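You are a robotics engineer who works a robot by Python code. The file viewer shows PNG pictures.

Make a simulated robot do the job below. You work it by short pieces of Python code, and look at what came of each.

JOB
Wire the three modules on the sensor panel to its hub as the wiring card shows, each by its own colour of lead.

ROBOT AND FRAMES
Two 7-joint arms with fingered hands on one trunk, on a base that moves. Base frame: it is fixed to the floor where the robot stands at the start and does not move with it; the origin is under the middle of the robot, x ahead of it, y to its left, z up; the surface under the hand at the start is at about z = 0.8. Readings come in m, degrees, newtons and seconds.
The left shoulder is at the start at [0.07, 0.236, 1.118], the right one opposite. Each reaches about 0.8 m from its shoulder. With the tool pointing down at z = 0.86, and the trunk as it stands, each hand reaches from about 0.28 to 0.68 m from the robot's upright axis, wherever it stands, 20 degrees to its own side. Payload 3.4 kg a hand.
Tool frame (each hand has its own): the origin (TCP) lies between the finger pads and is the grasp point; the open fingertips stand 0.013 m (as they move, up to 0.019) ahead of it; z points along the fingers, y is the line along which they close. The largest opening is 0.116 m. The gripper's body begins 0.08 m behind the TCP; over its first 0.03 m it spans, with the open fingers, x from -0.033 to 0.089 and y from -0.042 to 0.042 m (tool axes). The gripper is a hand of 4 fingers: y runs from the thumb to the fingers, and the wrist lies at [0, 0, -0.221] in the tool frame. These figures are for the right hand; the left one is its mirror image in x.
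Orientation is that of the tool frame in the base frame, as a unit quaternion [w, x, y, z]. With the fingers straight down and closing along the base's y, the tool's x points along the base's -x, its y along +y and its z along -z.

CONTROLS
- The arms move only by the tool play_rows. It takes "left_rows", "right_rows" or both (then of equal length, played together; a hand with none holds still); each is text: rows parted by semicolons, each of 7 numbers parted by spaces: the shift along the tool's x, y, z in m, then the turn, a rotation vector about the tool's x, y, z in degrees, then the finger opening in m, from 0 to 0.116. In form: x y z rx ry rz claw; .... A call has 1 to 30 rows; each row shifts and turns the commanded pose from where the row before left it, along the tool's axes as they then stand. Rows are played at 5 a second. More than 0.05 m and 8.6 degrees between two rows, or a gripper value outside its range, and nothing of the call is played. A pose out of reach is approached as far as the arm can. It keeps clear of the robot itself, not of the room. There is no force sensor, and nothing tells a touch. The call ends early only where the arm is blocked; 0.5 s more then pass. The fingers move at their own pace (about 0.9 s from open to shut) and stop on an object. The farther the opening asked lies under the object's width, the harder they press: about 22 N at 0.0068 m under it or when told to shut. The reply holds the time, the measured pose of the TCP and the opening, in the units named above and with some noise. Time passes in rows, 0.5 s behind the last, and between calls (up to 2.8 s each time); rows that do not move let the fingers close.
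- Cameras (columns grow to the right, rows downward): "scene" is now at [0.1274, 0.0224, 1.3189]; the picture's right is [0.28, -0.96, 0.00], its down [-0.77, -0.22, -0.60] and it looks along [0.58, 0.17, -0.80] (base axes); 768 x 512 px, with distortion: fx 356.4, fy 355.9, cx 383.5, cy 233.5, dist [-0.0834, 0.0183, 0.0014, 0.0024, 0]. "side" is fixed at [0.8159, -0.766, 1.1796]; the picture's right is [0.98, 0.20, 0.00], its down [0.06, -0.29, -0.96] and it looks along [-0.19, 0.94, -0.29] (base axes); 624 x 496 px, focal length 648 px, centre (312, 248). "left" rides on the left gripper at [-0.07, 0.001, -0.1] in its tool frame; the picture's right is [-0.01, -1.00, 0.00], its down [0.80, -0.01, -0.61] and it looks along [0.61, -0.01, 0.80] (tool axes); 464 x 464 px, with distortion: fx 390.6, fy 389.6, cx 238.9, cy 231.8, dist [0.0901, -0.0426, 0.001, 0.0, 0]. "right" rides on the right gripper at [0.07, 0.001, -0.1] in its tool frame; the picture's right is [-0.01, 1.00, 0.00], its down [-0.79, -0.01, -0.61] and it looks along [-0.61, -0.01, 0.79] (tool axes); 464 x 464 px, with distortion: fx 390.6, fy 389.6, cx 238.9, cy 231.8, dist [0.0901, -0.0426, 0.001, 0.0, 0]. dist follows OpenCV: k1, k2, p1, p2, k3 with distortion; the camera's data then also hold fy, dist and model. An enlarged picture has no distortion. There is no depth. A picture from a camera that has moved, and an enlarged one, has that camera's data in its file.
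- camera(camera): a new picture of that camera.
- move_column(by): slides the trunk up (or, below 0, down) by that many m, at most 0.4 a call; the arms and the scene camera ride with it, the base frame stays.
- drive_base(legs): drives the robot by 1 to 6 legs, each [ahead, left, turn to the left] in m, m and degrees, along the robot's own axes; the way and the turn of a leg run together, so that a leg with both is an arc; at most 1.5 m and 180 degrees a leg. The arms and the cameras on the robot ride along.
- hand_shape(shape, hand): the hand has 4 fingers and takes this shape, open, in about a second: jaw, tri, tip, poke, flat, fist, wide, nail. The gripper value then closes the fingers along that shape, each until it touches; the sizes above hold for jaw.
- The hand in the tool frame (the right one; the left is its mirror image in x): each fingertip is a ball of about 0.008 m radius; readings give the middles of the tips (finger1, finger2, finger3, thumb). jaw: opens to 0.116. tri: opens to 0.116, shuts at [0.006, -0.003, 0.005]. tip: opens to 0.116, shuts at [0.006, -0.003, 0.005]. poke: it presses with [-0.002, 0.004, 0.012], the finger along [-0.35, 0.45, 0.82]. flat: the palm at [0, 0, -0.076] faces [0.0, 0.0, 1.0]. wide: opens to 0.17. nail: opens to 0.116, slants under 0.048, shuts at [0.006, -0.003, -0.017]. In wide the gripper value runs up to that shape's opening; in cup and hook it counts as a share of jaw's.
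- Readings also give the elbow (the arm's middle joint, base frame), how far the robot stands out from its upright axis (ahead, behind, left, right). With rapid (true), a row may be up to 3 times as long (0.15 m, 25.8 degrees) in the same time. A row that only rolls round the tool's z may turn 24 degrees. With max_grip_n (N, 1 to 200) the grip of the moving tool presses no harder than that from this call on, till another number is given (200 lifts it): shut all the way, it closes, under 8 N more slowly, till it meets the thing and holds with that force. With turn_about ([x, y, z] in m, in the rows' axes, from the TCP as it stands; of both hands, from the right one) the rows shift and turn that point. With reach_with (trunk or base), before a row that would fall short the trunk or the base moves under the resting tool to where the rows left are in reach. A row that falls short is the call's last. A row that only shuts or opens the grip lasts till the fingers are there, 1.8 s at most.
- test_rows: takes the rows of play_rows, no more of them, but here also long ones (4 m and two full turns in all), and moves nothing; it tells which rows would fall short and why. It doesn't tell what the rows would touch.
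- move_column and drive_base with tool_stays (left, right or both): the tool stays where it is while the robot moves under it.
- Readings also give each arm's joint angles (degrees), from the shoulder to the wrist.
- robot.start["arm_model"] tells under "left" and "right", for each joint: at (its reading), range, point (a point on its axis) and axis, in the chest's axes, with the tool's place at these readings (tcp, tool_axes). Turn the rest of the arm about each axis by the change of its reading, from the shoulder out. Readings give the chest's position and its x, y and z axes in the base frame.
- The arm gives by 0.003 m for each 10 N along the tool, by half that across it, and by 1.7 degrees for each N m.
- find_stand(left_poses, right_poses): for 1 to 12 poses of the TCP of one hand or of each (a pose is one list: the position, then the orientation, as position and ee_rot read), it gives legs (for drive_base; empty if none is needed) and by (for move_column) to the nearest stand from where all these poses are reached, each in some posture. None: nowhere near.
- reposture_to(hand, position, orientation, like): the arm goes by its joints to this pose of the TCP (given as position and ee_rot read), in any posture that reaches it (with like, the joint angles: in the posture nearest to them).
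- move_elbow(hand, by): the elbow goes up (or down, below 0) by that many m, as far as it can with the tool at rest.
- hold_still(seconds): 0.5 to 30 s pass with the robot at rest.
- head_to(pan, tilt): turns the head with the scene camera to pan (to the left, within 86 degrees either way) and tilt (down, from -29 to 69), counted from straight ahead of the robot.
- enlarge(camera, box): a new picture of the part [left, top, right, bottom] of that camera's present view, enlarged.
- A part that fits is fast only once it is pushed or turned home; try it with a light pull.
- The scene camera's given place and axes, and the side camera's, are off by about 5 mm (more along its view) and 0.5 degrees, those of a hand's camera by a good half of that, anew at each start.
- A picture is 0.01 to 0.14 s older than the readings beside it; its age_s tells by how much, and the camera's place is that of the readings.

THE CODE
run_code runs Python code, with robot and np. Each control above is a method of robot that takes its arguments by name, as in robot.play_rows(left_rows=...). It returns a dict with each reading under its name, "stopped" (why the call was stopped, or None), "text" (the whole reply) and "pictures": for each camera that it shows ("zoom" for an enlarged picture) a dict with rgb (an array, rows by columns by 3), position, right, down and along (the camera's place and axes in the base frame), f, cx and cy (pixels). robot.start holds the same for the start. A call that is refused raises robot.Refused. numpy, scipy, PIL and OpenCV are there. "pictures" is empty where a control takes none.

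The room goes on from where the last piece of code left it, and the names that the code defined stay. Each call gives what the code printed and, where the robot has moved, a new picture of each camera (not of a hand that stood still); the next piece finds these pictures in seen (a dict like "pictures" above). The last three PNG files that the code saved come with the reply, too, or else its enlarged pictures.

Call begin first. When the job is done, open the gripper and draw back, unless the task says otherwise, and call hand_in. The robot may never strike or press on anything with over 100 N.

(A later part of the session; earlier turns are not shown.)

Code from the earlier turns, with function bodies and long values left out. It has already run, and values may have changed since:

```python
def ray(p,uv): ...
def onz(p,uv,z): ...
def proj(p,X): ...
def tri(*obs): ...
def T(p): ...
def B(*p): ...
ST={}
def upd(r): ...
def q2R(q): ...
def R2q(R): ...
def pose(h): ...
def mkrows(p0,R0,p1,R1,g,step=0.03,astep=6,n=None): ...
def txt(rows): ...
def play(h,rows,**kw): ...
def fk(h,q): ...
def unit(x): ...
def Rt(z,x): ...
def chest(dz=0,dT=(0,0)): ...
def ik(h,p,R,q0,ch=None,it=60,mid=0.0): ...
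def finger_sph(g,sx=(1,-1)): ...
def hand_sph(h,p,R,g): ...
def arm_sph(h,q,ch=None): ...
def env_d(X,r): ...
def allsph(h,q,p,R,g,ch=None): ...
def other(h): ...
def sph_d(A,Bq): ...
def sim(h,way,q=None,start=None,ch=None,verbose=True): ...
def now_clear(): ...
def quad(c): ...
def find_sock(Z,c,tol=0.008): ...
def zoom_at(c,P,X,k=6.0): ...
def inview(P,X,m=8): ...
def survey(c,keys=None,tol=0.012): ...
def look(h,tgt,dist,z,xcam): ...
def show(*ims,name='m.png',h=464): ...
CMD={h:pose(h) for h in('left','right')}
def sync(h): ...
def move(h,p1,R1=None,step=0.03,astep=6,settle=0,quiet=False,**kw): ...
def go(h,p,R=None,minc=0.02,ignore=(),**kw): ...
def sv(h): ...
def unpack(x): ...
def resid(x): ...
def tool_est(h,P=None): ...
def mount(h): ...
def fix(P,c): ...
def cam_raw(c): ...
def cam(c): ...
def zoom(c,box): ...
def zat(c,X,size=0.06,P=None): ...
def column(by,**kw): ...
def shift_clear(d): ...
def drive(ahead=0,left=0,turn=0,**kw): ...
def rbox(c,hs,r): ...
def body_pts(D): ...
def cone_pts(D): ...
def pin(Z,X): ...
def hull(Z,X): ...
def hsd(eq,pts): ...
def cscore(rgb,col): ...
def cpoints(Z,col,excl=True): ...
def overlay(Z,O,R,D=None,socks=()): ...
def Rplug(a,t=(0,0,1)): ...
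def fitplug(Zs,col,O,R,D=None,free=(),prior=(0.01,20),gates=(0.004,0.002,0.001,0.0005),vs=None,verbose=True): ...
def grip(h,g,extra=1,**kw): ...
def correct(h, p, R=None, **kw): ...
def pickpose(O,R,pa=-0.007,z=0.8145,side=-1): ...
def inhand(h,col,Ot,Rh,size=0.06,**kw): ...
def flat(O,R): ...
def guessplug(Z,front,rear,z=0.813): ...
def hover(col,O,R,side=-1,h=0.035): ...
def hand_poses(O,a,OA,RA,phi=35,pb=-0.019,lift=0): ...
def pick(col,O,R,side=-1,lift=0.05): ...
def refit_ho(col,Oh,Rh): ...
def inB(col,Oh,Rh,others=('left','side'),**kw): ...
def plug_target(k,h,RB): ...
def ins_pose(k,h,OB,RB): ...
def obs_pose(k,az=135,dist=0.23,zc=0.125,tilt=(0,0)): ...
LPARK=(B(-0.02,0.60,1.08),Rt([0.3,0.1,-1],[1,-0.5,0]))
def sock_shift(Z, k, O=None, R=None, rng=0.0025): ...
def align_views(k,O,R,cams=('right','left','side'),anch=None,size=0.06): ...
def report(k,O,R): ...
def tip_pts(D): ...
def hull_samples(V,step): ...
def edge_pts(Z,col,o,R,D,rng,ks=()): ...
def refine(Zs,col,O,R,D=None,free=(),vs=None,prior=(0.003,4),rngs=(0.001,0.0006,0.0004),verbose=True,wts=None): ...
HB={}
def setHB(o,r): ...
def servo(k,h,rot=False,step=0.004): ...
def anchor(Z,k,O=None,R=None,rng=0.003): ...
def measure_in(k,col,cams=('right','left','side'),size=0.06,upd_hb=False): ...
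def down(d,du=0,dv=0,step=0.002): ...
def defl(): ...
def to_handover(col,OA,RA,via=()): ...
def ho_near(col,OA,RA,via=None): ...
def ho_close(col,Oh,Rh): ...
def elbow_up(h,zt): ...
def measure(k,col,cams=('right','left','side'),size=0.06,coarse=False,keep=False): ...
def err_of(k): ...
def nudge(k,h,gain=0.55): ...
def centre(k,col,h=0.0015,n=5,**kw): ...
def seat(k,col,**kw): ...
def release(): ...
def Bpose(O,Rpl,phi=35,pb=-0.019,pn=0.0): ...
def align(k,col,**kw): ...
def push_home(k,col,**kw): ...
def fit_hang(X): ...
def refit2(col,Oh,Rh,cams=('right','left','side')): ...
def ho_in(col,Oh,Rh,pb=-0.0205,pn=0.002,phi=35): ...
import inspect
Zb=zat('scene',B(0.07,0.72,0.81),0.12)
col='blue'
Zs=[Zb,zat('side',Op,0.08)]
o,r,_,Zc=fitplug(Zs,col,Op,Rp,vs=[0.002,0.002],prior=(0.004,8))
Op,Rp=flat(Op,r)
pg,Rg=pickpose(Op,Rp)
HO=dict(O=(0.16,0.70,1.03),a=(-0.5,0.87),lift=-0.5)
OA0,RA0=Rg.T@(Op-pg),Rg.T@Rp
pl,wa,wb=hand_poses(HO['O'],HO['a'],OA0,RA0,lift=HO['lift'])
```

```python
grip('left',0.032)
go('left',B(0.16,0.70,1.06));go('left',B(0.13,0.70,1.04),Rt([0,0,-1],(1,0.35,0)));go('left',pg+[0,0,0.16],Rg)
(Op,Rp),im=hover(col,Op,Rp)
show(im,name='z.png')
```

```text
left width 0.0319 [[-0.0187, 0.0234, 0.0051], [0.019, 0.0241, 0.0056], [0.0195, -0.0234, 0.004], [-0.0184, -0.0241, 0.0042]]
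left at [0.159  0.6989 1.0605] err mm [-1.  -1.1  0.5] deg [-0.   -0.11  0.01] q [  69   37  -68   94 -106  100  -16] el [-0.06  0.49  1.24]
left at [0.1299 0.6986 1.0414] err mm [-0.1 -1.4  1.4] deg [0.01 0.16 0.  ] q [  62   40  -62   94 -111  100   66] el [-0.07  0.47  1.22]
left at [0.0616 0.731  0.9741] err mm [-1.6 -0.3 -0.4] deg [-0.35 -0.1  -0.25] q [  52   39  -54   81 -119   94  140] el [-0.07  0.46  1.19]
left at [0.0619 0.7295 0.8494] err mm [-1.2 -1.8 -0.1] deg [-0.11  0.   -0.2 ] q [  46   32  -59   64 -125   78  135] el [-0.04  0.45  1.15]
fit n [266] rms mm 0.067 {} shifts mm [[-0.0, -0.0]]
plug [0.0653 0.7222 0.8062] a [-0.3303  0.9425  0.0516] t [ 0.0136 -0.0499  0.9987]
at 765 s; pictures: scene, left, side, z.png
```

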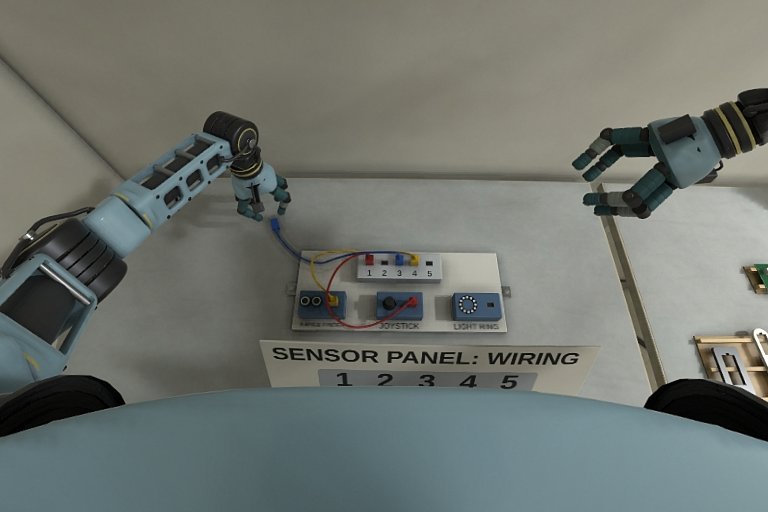

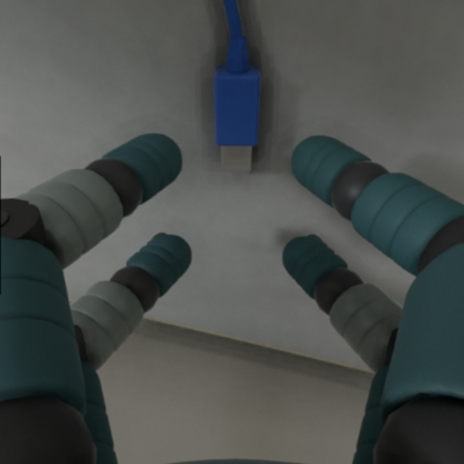

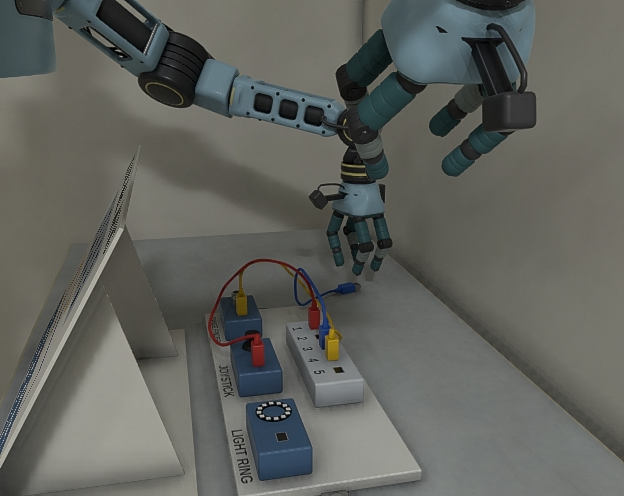

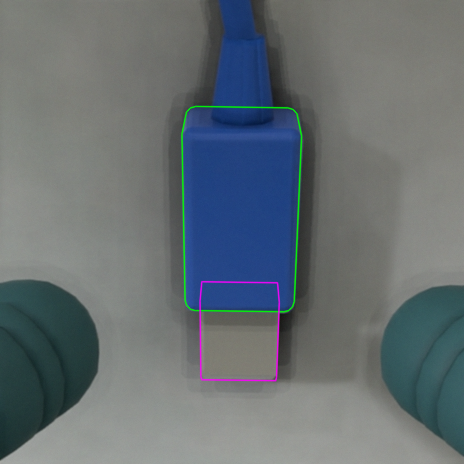

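```python
OA,RA,im=pick(col,Op,Rp)
print(OA,RA[:,0],RA[:,2],ST['left_gripper_width'])
show(im,zat('side',pose('left')[0],0.12),name='z.png')
```

```text
left now [0.0602 0.733  0.8301] off mm [-1.2 -0.4 -0.4] deg [-0.08 -0.01  0.31]
left now [0.06   0.7353 0.8201] off mm [-1.4  1.9  1.6] deg None
left width 0.0161 [[-0.019, 0.014, 0.0035], [0.0188, 0.0098, 0.0034], [0.0187, -0.0109, 0.003], [-0.0189, -0.0152, 0.0041]]
left width 0.0139 [[-0.0185, 0.014, 0.0041], [0.0189, 0.0049, 0.0005], [0.0186, -0.0064, 0.0009], [-0.0191, -0.0141, 0.0033]]
left at [0.0605 0.7346 0.8634] err mm [-3.2 -1.1 -0.1] deg [-0.2   0.03  0.05] q [  47   32  -58   64 -124   79  135] el [-0.05  0.45  1.16]
fit n [211] rms mm 0.080 {} shifts mm [[-0.0, 0.0]]
[-0.0131 -0.0001  0.0073] [ 0.9992  0.0006 -0.0391] [-0.0391  0.0041 -0.9992] 0.0138
at 773 s; pictures: scene, left, side, z.png
```

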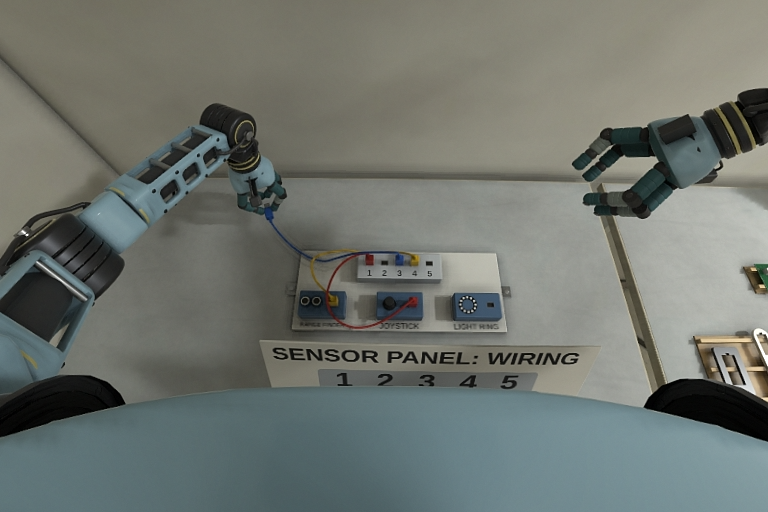

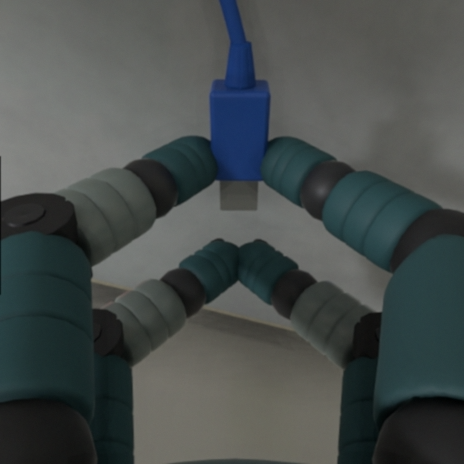

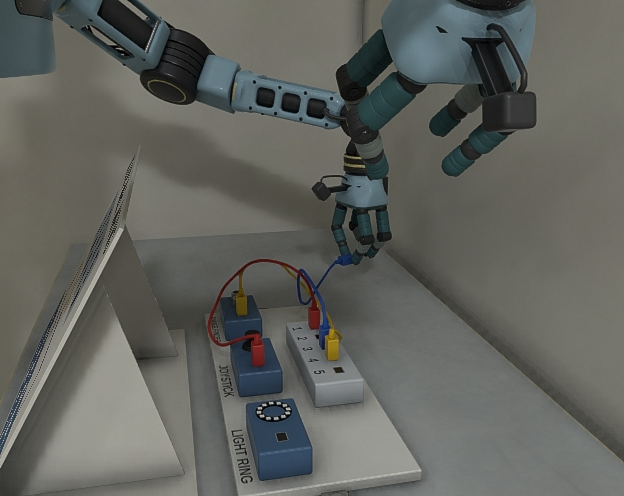

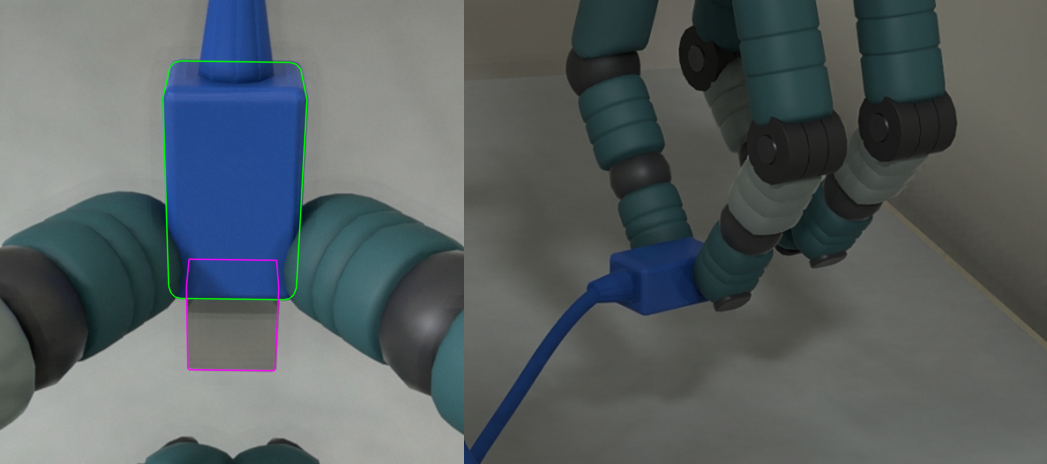

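```python
HO=dict(O=(0.16,0.70,1.03),a=(-0.5,0.87),lift=-0.5)
pl,wa,wb=hand_poses(HO['O'],HO['a'],OA,RA,lift=HO['lift'])
sim('left',[(B(0.11,0.72,0.98),CMD['left'][1]),wa])
go('left',B(0.11,0.72,0.98),step=0.015,settle=1)
show(zat('scene',B(0.22,0.62,0.9),0.35),zat('side',B(0.22,0.62,0.92),0.3),name='z2.png',h=560)
```

```text
sim left err 0.0000 q [  3.  30.  -8.  84. -54.  59. 108.] {'back': 0.078, 'lwall': 0.208, 'card': 0.15, 'table': 0.07, 'panel': 0.093, 'other': 0.352}
left at [0.1077 0.7215 0.981 ] err mm [-2.3  1.5  1. ] deg [-0.08  0.14  0.05] q [  53   35  -56   84 -121   96  147] el [-0.06  0.46  1.19]
at 775 s; pictures: scene, left, side, z2.png
```

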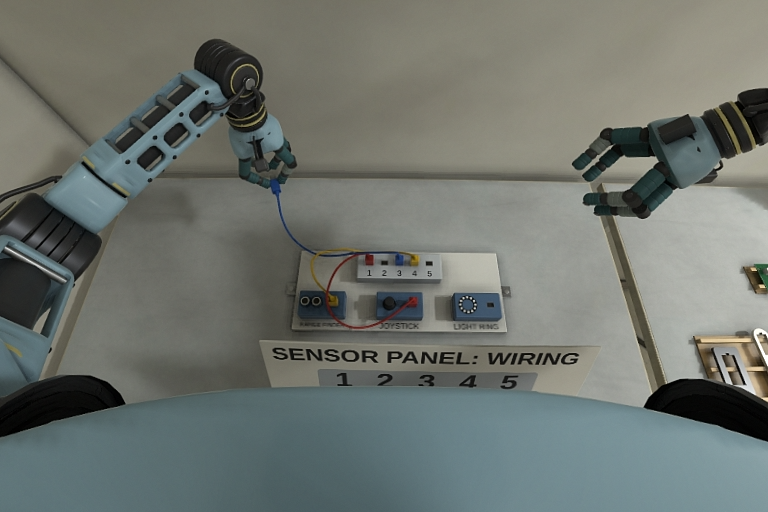

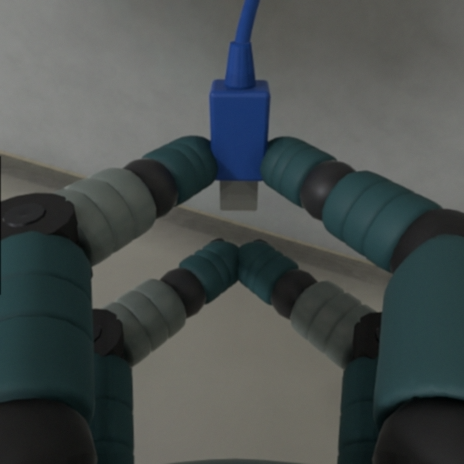

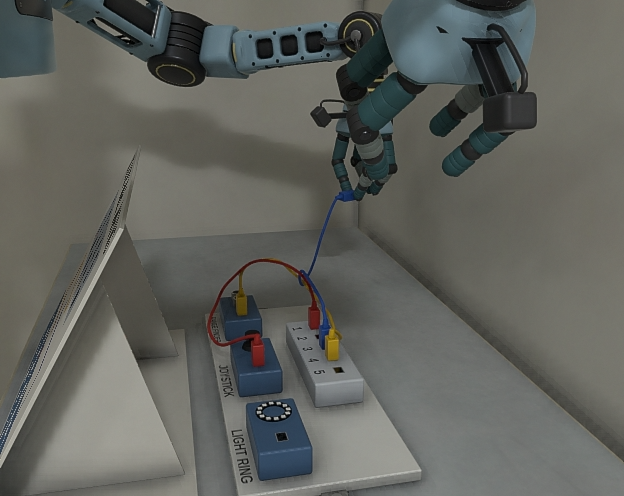

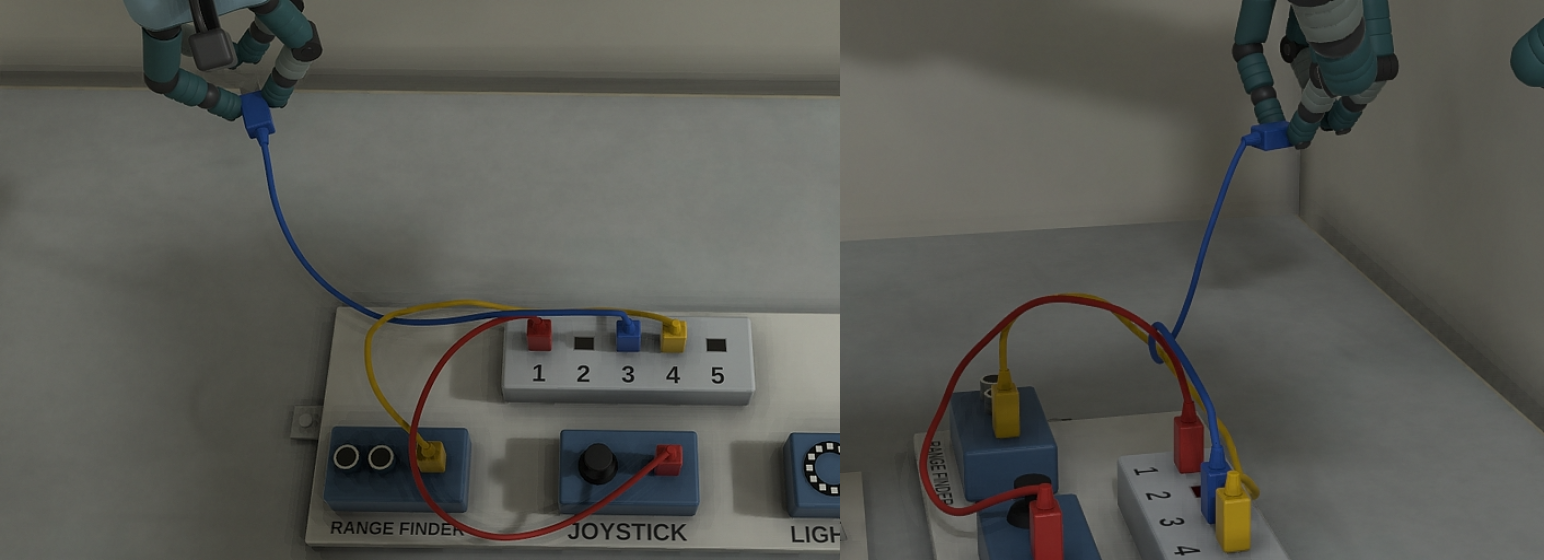

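```python
to_handover(col,OA,RA)
OA,RA,im=inhand('left',col,OA,RA,prior=(0.003,10))
Oh,Rh=ho_near(col,OA,RA,via=[(B(0.42,0.64,1.17),Rt([-0.4,0.1,-1],[0.5,1,0.]))])
Oh,Rh,ims=refit_ho(col,Oh,Rh)
show(*ims,name='z.png')
show(zat('scene',B(0.22,0.62,0.9),0.35),zat('side',B(0.22,0.62,0.92),0.3),name='z2.png',h=560)
```

```text
left at [0.1449 0.7067 1.0243] err mm [-3.2 -0.4  0.2] deg [ 0.06 -0.04 -0.22] q [  2  31  -7  85 -54  59 108] el [-0.06  0.3   1.07]
fit n [204] rms mm 0.078 {} shifts mm [[-0.0, 0.0]]
fit n [206] rms mm 0.081 {} shifts mm [[0.0, -0.0]]
[-0.013  -0.0002  0.008 ] [ 0.9988 -0.0043 -0.0481] [-0.048   0.0077 -0.9988]
gap 0.0055
right width 0.0361 [[0.0181, 0.0246, 0.0034], [-0.019, 0.0241, 0.0038], [-0.0191, -0.0248, 0.0048], [0.0181, -0.026, 0.0051]]
right at [0.4189 0.6402 1.1699] err mm [-1.1  0.2 -0.1] deg [ 0.44 -0.17 -0.01] q [ 97  54 -86 116 -78  75  -2] el [0.76 0.45 1.34]
right at [0.1893 0.6439 1.0873] err mm [-0.1 -0.2  2. ] deg [ 0.3  -0.03 -0.03] q [  97    4 -101   99 -113   68  -18] el [0.54 0.54 1.34]
fit n [132, 192, 84] rms mm 0.110 {} shifts mm [[0.6, -0.4], [3.2, 0.9], [1.1, 3.7]]
moved mm [1.  3.1 0.6] deg [ 0.4  1.3 -0.2]
at 787 s; pictures: scene, right, left, side, z.png, z2.png
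```

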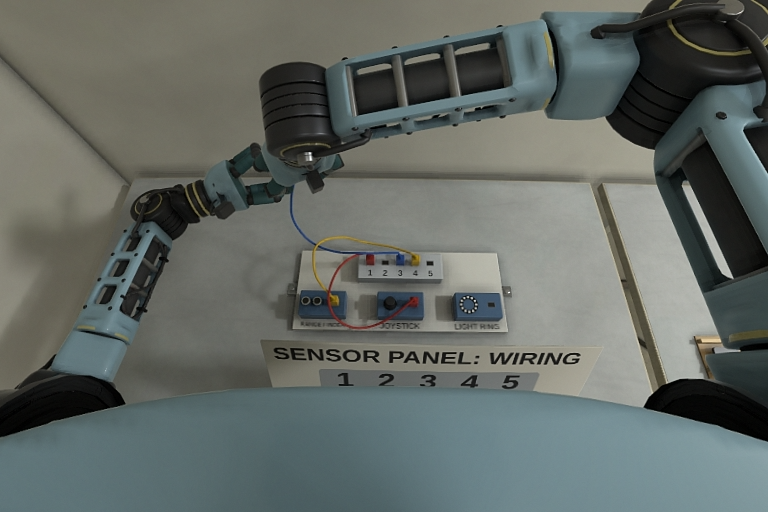

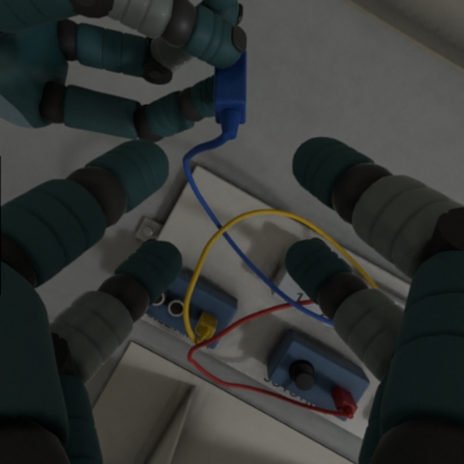

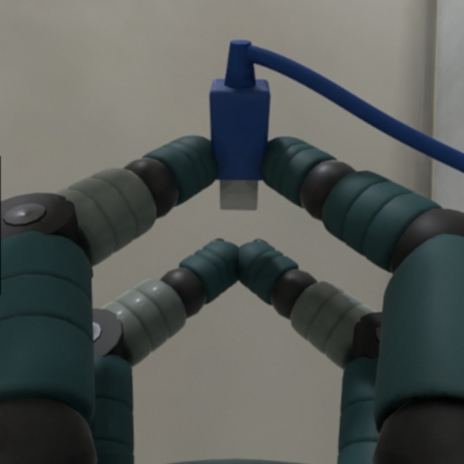

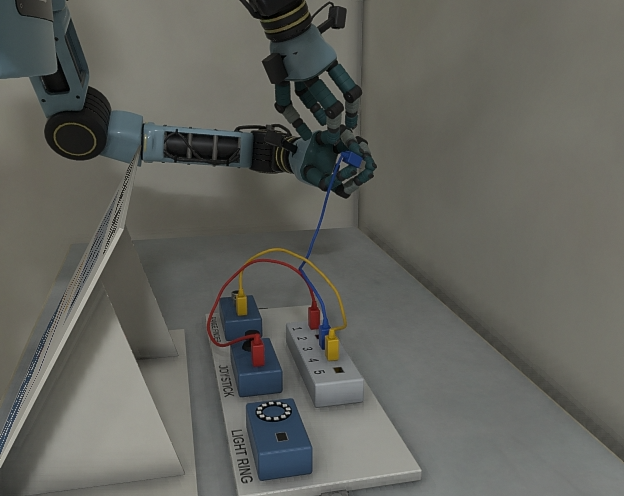

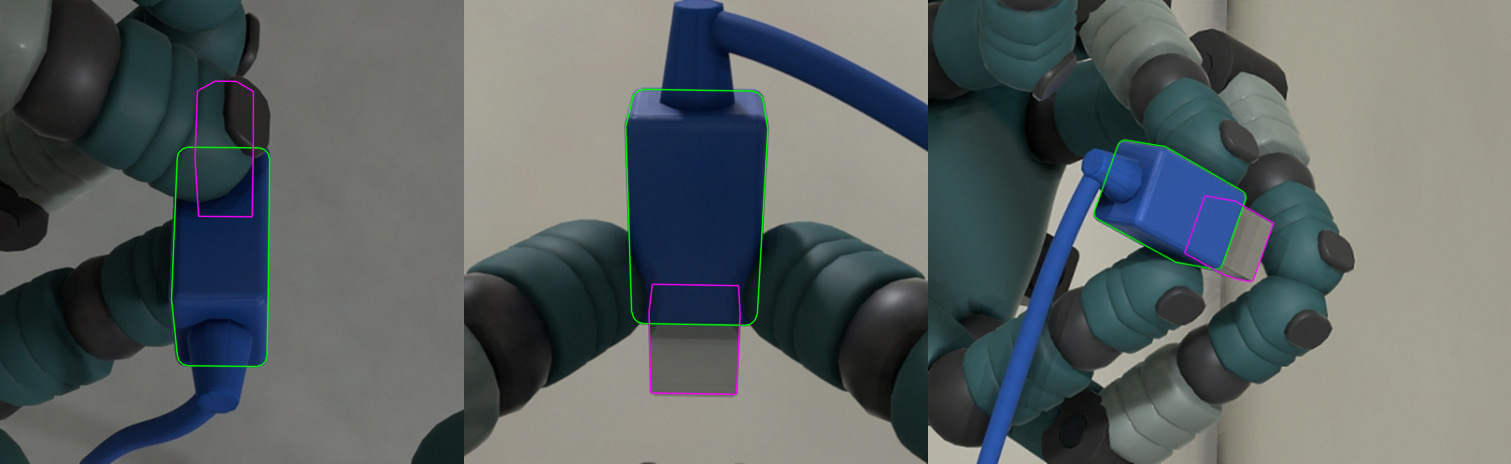

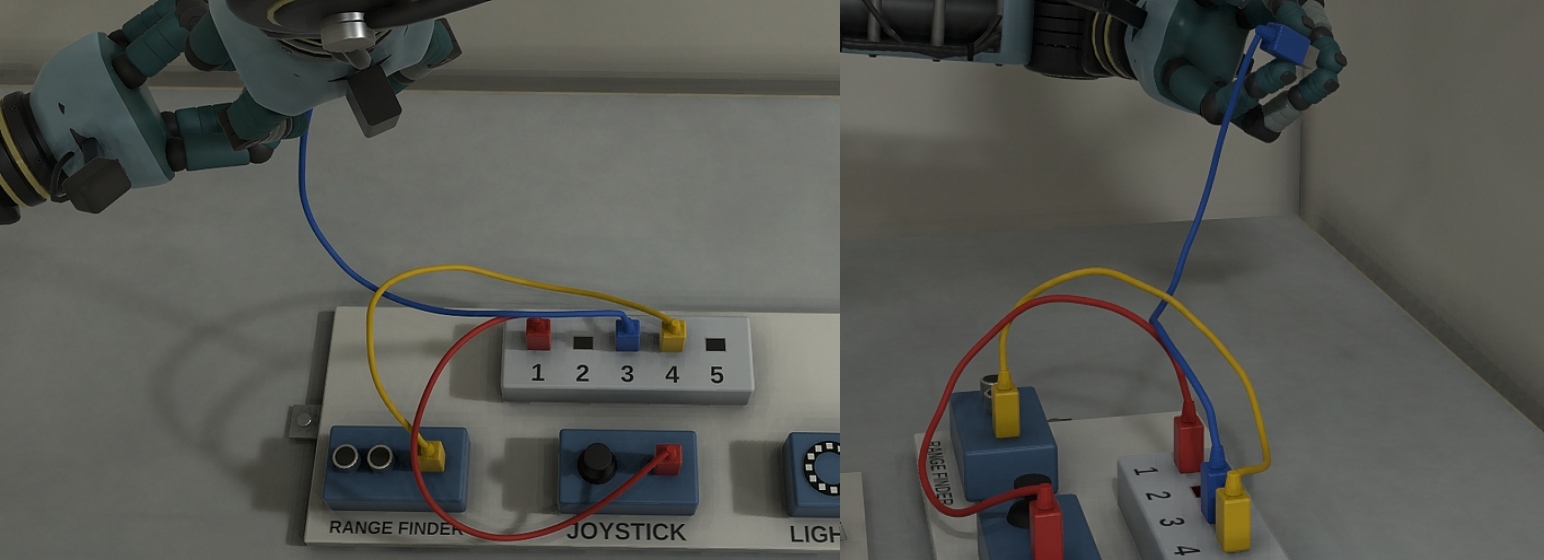

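```python
Oh,Rh,ims=ho_in(col,Oh,Rh)
show(*ims,name='z.png')
```

```text
right now [0.1801 0.6559 1.0573] off mm [-0.9  1.4 -0.6] deg [-0.21 -0.22  0.16]
fit n [127, 195, 58] rms mm 0.096 {} shifts mm [[0.3, -0.3], [3.1, 0.5], [0.4, 4.0]]
moved mm [-0.6  0.8  0.2] deg [-0.9  0.3  0.5]
right now [0.1759 0.6637 1.0347] off mm [ 0.7 -0.8 -0.2] deg None
right now [0.1748 0.6668 1.0317] off mm [0.4 0.6 0.3] deg None
at 792 s; pictures: scene, right, side, z.png
```

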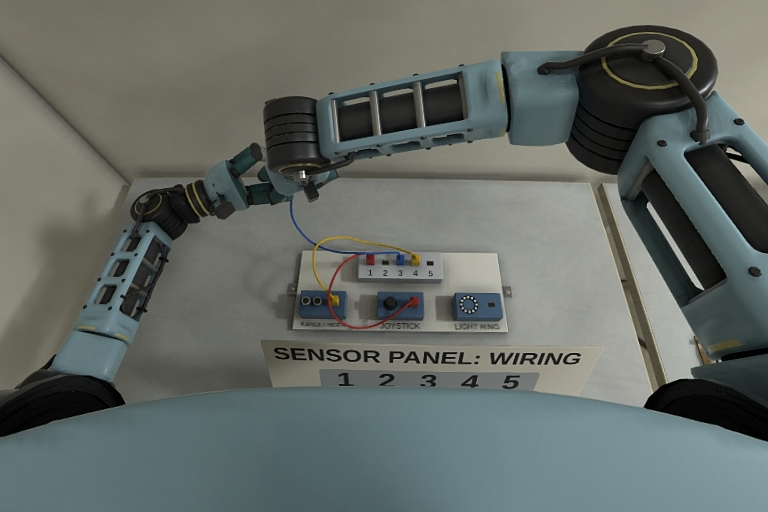

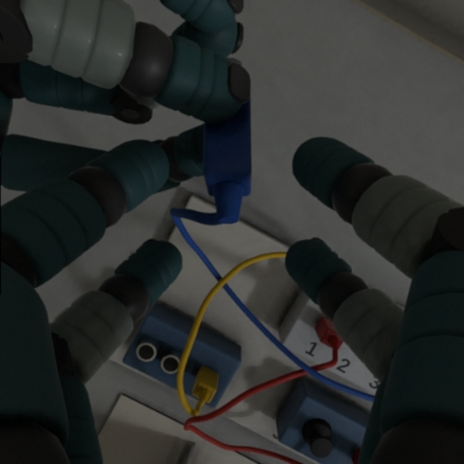

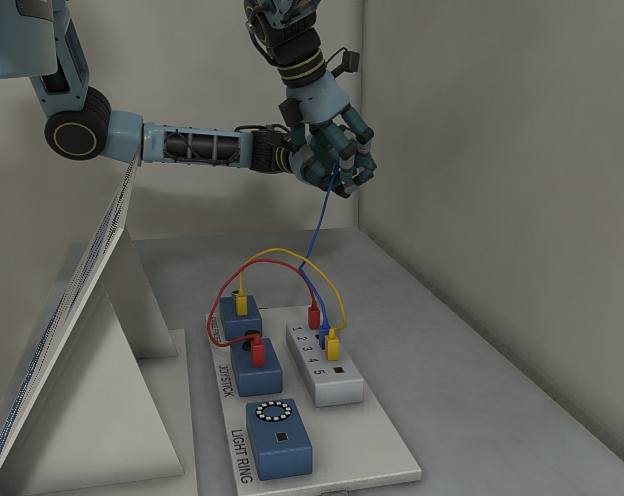

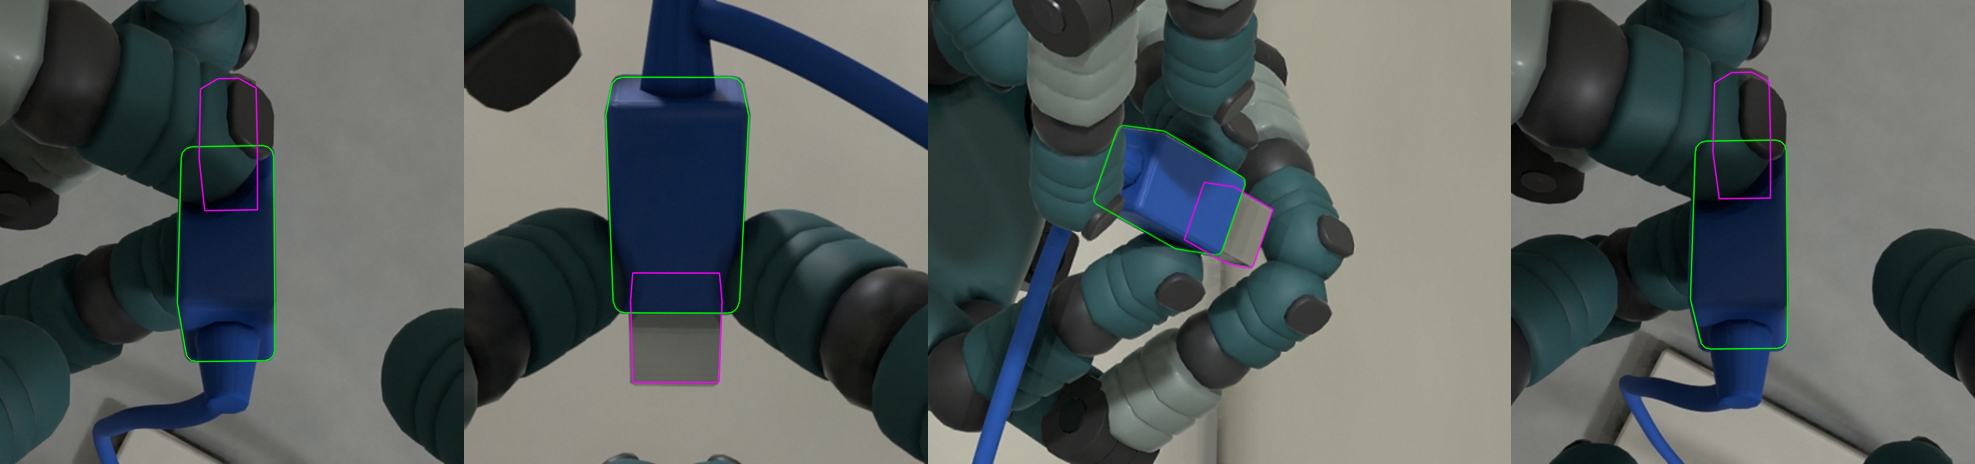

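```python
ims=ho_close(col,Oh,Rh)
show(*ims,name='z.png')
```

```text
right width 0.0159 [[0.0187, 0.0143, 0.0043], [-0.0189, 0.0148, 0.0041], [-0.0186, -0.0153, 0.0042], [0.018, -0.016, 0.0055]]
right width 0.0107 [[0.0185, 0.0114, 0.0039], [-0.0184, 0.0049, 0.0016], [-0.0188, -0.0051, 0.0005], [0.0182, -0.012, 0.0035]]
left width 0.0417 [[-0.0179, 0.0279, 0.0033], [0.019, 0.0278, 0.0054], [0.0191, -0.0266, 0.0046], [-0.0186, -0.029, 0.0039]]
left at [0.121  0.6923 1.0239] err mm [-0.6 -0.7  0.5] deg [ 0.06 -0.19 -0.19] q [ -1  32  -4  86 -53  62 108] el [-0.06  0.29  1.08]
left at [0.068  0.6659 1.0225] err mm [-0.7  1.1  0.3] deg [ 0.06 -0.19 -0.19] q [ -7  37   2  85 -48  68 106] el [-0.08  0.27  1.09]
fit n [227, 137] rms mm 0.171 {} shifts mm [[0.0, -0.0], [1.3, -0.2]]
refine n [(117, 36), (60, 45)] med mm 0.032 {} shifts [[-0.0, -0.0], [0.01, -1.18]]
OB [ 0.0301 -0.0004  0.0176] a [ 0.5673 -0.0196  0.8233] t [-0.0132 -0.9998 -0.0147] pinch in plug [-17.5   1.4  -0. ]
at 799 s; pictures: scene, right, left, side, z.png
```

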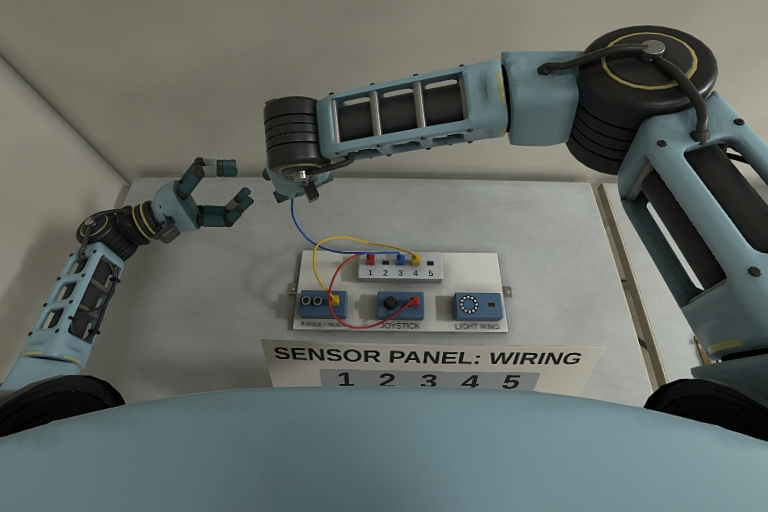

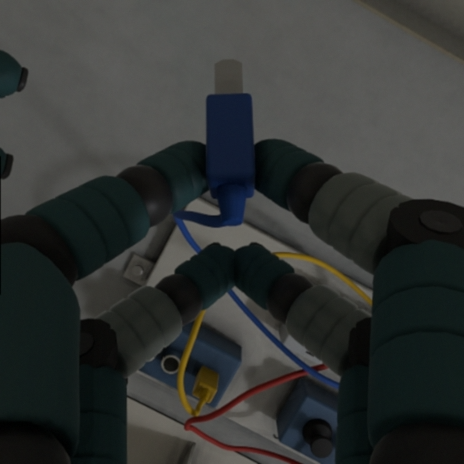

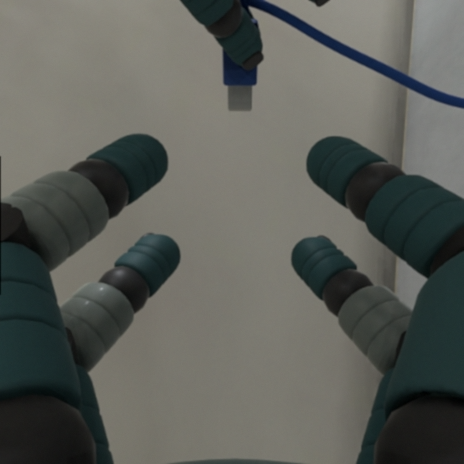

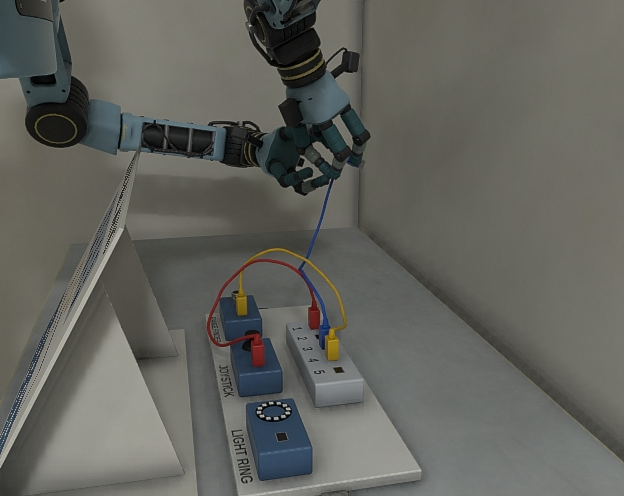

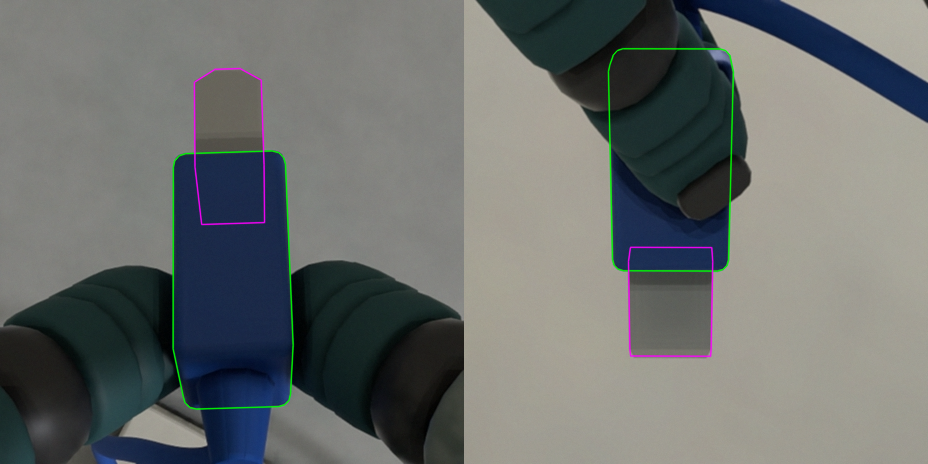

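```python
wi=ins_pose('lr',0.015,HB['O'],HB['R']);print(T(wi[0]),T(wi[1][:,2]),T(wi[1][:,0]))
path=[(B(0.23,0.70,1.02),CMD['right'][1]),(B(0.27,0.72,1.0),wi[1]),(B(0.38,0.72,0.96),wi[1]),(B(0.50,0.68,0.95),wi[1]),(wi[0]+[0,0,0.04],wi[1]),wi]
for n in range(1,len(path)+1): sim('right',path[:n])
print(T(ST['chest_position']) if 'chest_position' in ST else [k for k in ST.keys()])
```

```text
[0.5087 0.5168 0.9023] [-0.5674 -0.0147 -0.8233] [ 0.8234 -0.0132 -0.5673]
sim right err 0.0000 q [  90.    8. -107.   91. -117.   58.  -25.] {'back': 0.125, 'lwall': 0.523, 'card': 0.186, 'table': 0.199, 'panel': 0.163, 'other': 0.065}
sim right err 0.0002 q [ 71.  20. -86.  73. -81.  57.  45.] {'back': 0.075, 'lwall': 0.523, 'card': 0.134, 'table': 0.177, 'panel': 0.153, 'other': 0.065}
sim right err 0.0002 q [ 66.  35. -84.  77. -77.  57.  31.] {'back': 0.075, 'lwall': 0.523, 'card': 0.129, 'table': 0.137, 'panel': 0.119, 'other': 0.065}
sim right err 0.0002 q [ 60.  55. -82.  87. -72.  58.  19.] {'back': 0.075, 'lwall': 0.523, 'card': 0.129, 'table': 0.127, 'panel': 0.091, 'other': 0.065}
sim right err 0.0002 q [ 51.  81. -88. 124. -82.  42.  28.] {'back': 0.075, 'lwall': 0.523, 'card': 0.071, 'table': 0.119, 'panel': 0.077, 'other': 0.065}
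sim right err 0.0002 q [ 48.  77. -91. 118. -83.  38.  25.] {'back': 0.075, 'lwall': 0.523, 'card': 0.07, 'table': 0.079, 'panel': 0.037, 'other': 0.065}
['stopped', 'clock', 'left_position', 'left_ee_rot', 'left_gripper_width', 'left_shape', 'left_fingertips', 'left_joint angles', 'left_elbow', 'right_position', 'right_ee_rot', 'right_gripper_width', 'right_shape', 'right_fingertips', 'right_joint angles', 'right_elbow', 'trunk travel left (down, up)', 'robot x, y, heading', 'stands out', 'chest position', 'chest axes', 'head pan, tilt', "left joints allow a turn about the tool's z of", "right joints allow a turn about the tool's z of", 'left hand out of reach, approached as far as the arm can']
at 799 s; pictures: none, as the robot has not moved
```

```python
for w in path[:3]: go('right',*w,step=0.012,astep=5)
show(zat('scene',B(0.32,0.62,0.88),0.35),zat('side',B(0.30,0.62,0.9),0.3),name='z2.png',h=560)
```

```text
right at [0.2304 0.7001 1.0203] err mm [0.4 0.1 0.3] deg [ 0.12 -0.29  0.09] q [  90    9 -107   92 -117   58  -24] el [0.57 0.54 1.31]
right at [0.2692 0.7208 1.0002] err mm [-0.8  0.8  0.2] deg [ 0.21  0.11 -0.28] q [ 71  21 -85  74 -83  57  46] el [0.62 0.52 1.23]
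right at [0.3803 0.7226 0.9618] err mm [0.3 2.6 1.8] deg [ 0.21  0.11 -0.28] q [ 65  36 -83  78 -79  57  32] el [0.69 0.48 1.21]
at 809 s; pictures: scene, right, side, z2.png
```

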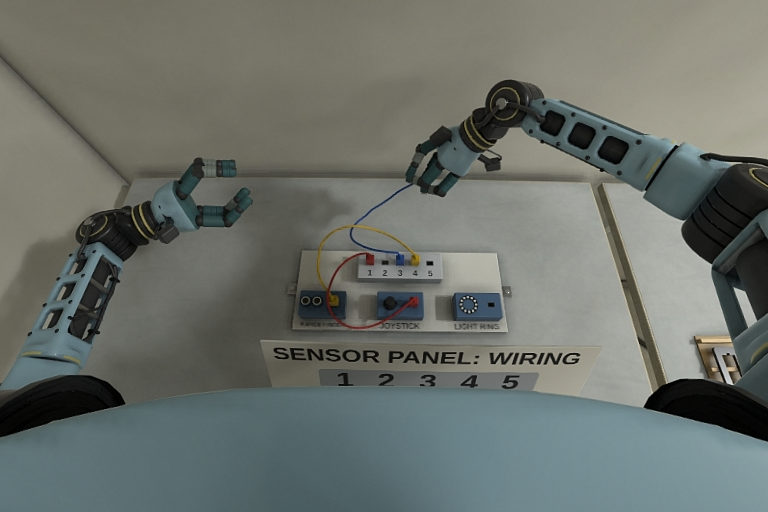

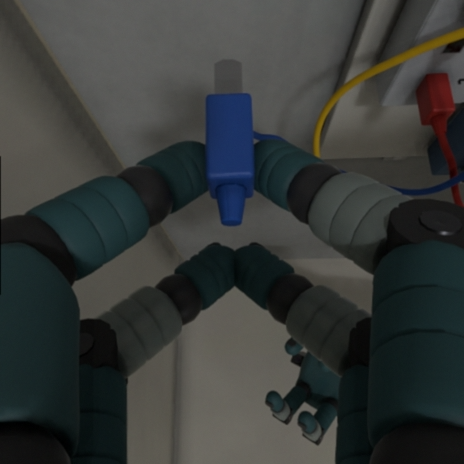

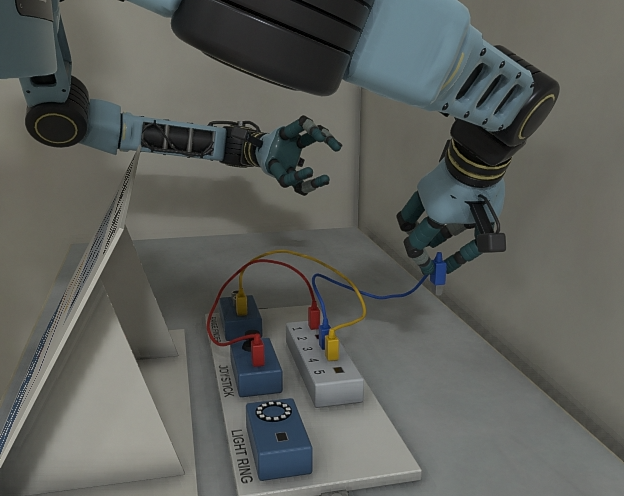

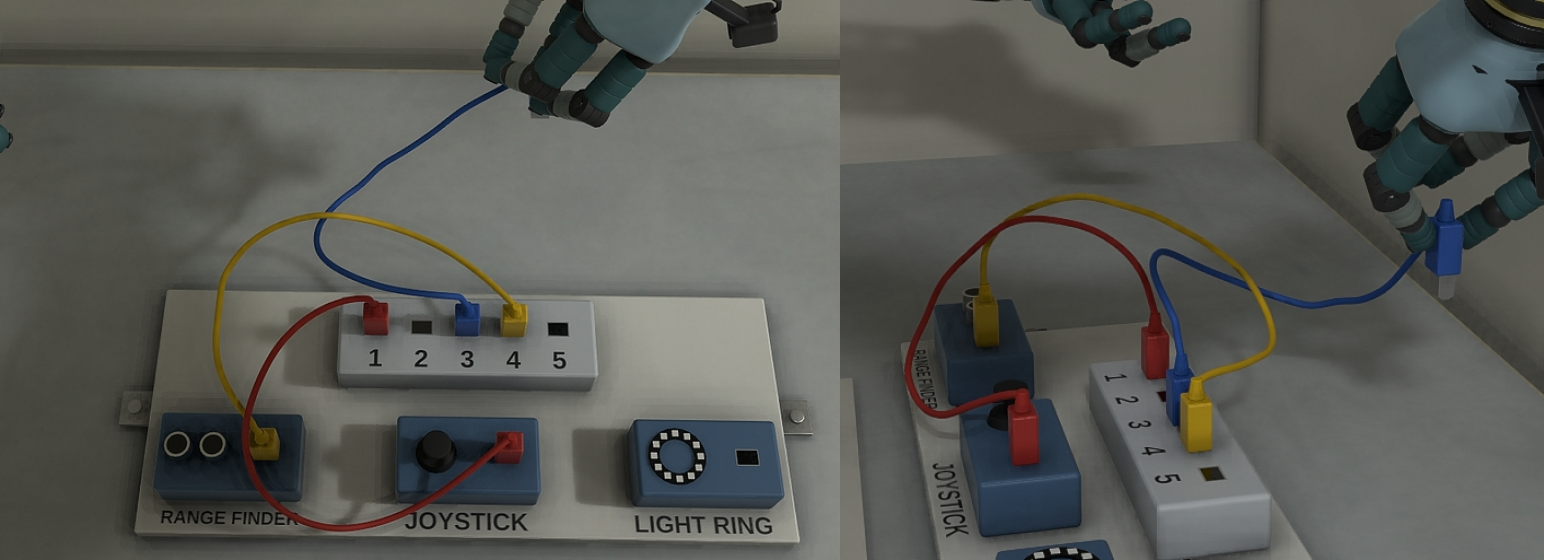

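```python
go('right',*path[3],step=0.012)
elbow_up('right',1.27)
go('right',B(0.51,0.58,0.95),step=0.012)
show(zat('scene',B(0.38,0.60,0.88),0.35),zat('side',B(0.40,0.6,0.88),0.3),name='z2.png',h=560)
now_clear()
```

```text
right at [0.4996 0.6799 0.952 ] err mm [-0.4 -0.1  2. ] deg [ 0.21  0.11 -0.28] q [ 60  56 -81  89 -72  58  20] el [0.76 0.42 1.23]
elbow right None [0.7635 0.4382 1.2663]
right at [0.5097 0.5815 0.9507] err mm [-0.3  1.5  0.7] deg [ 0.21  0.11 -0.28] q [  75   72 -107  112  -71   43   23] el [0.81 0.38 1.28]
left {'back': 0.157, 'lwall': 0.206, 'card': 0.189, 'table': 0.159, 'panel': 0.148}
right {'back': 0.224, 'lwall': 0.861, 'card': 0.132, 'table': 0.128, 'panel': 0.086}
between 0.352
at 816 s; pictures: scene, right, side, z2.png
```

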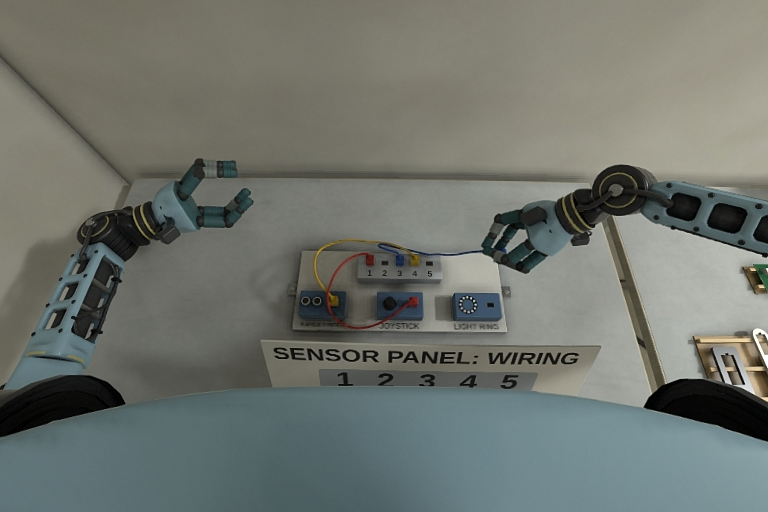

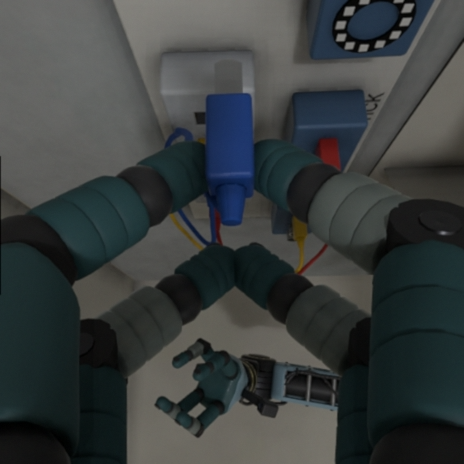

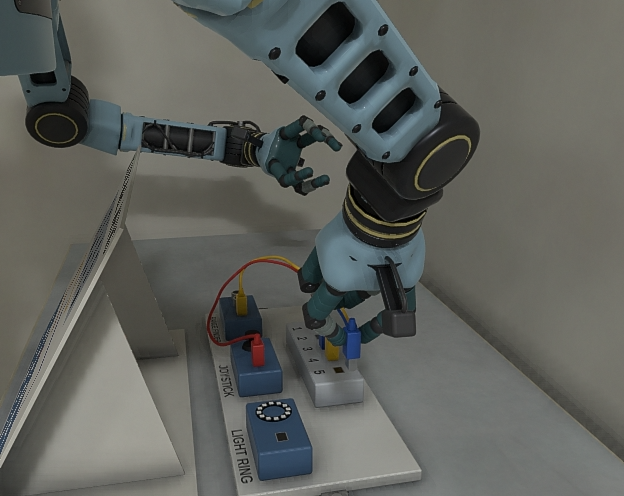

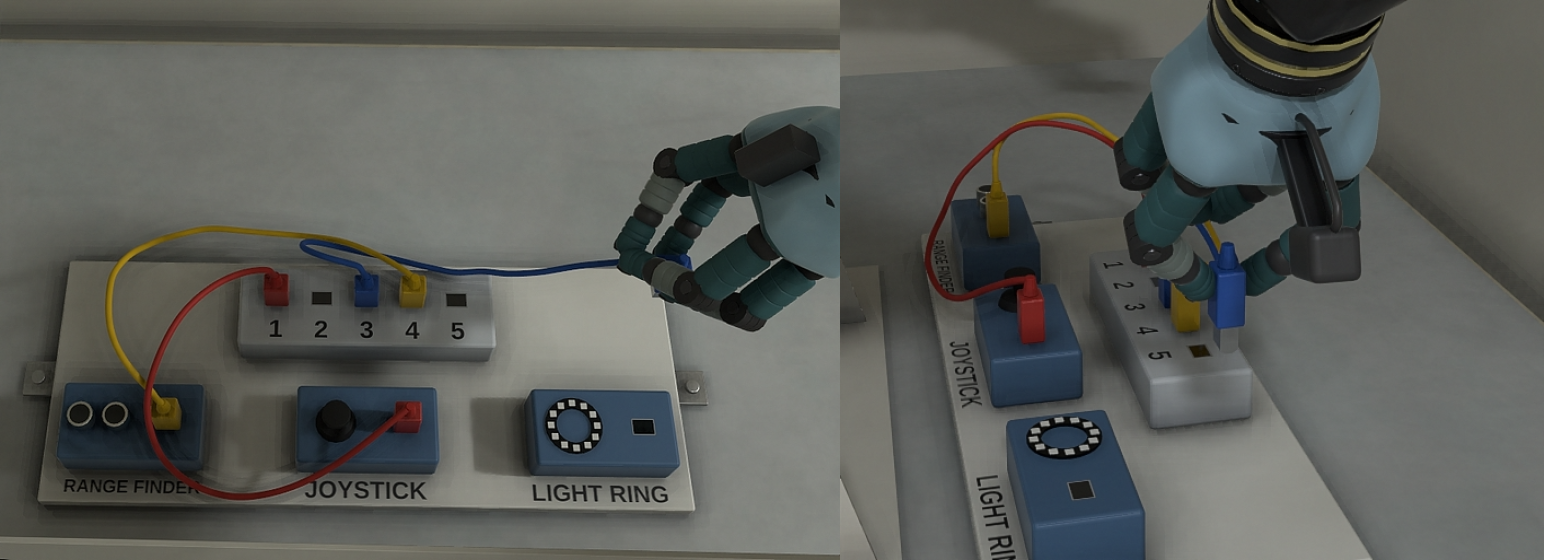

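```python
Rd1=Rt([0,0,-1],(-0.3,0.94,0));Rd2=Rt([0,0,-1],(1,0.35,0))
wo=obs_pose('lr',az=108,dist=0.24,zc=0.15);print(T(wo[0]))
lp=[(B(0.11,0.70,1.04),CMD['left'][1]),(B(0.12,0.71,1.05),Rd1),(B(0.15,0.70,1.06),Rd2),(B(0.18,0.70,1.07),wo[1])]
for n in range(1,len(lp)+1): sim('left',lp[:n])
sim('left',lp+[(wo[0]+[0,0,0.15],wo[1])]);sim('left',lp+[(wo[0]+[0,0,0.15],wo[1]),wo])
print(T(ST['chest position']),ST['stands out'],ST['robot x, y, heading'])
```

```text
[0.4718 0.6768 0.8926]
sim left err 0.0000 q [  1.  33.  -3.  85. -52.  63. 110.] {'back': 0.122, 'lwall': 0.227, 'card': 0.173, 'table': 0.168, 'panel': 0.147, 'other': 0.352}
sim left err 0.0000 q [  59.   36.  -55.   90. -115.  104.  150.] {'back': 0.1, 'lwall': 0.192, 'card': 0.173, 'table': 0.168, 'panel': 0.147, 'other': 0.342}
sim left err 0.0001 q [  66.   36.  -64.   92. -109.  102.   68.] {'back': 0.095, 'lwall': 0.192, 'card': 0.173, 'table': 0.168, 'panel': 0.147, 'other': 0.322}
sim left err 0.0001 q [  72.   33.  -71.   91. -105.   99.  -19.] {'back': 0.067, 'lwall': 0.192, 'card': 0.173, 'table': 0.168, 'panel': 0.147, 'other': 0.291}
sim left err 0.0035 q [ 83. -23. -90.  39. -96.  86. -11.] {'back': 0.067, 'lwall': 0.192, 'card': 0.153, 'table': 0.168, 'panel': 0.147, 'other': 0.043}
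sim left err 0.0223 q [  61.  -23.  -85.   32. -119.   72.  -15.] {'back': 0.067, 'lwall': 0.192, 'card': 0.094, 'table': 0.08, 'panel': 0.04, 'other': 0.012}
[0.3193 0.1995 1.3148] [0.51, 0.263, 0.496, 0.556] [0.3109, -0.2114, 25.0]
at 816 s; pictures: none, as the robot has not moved
```

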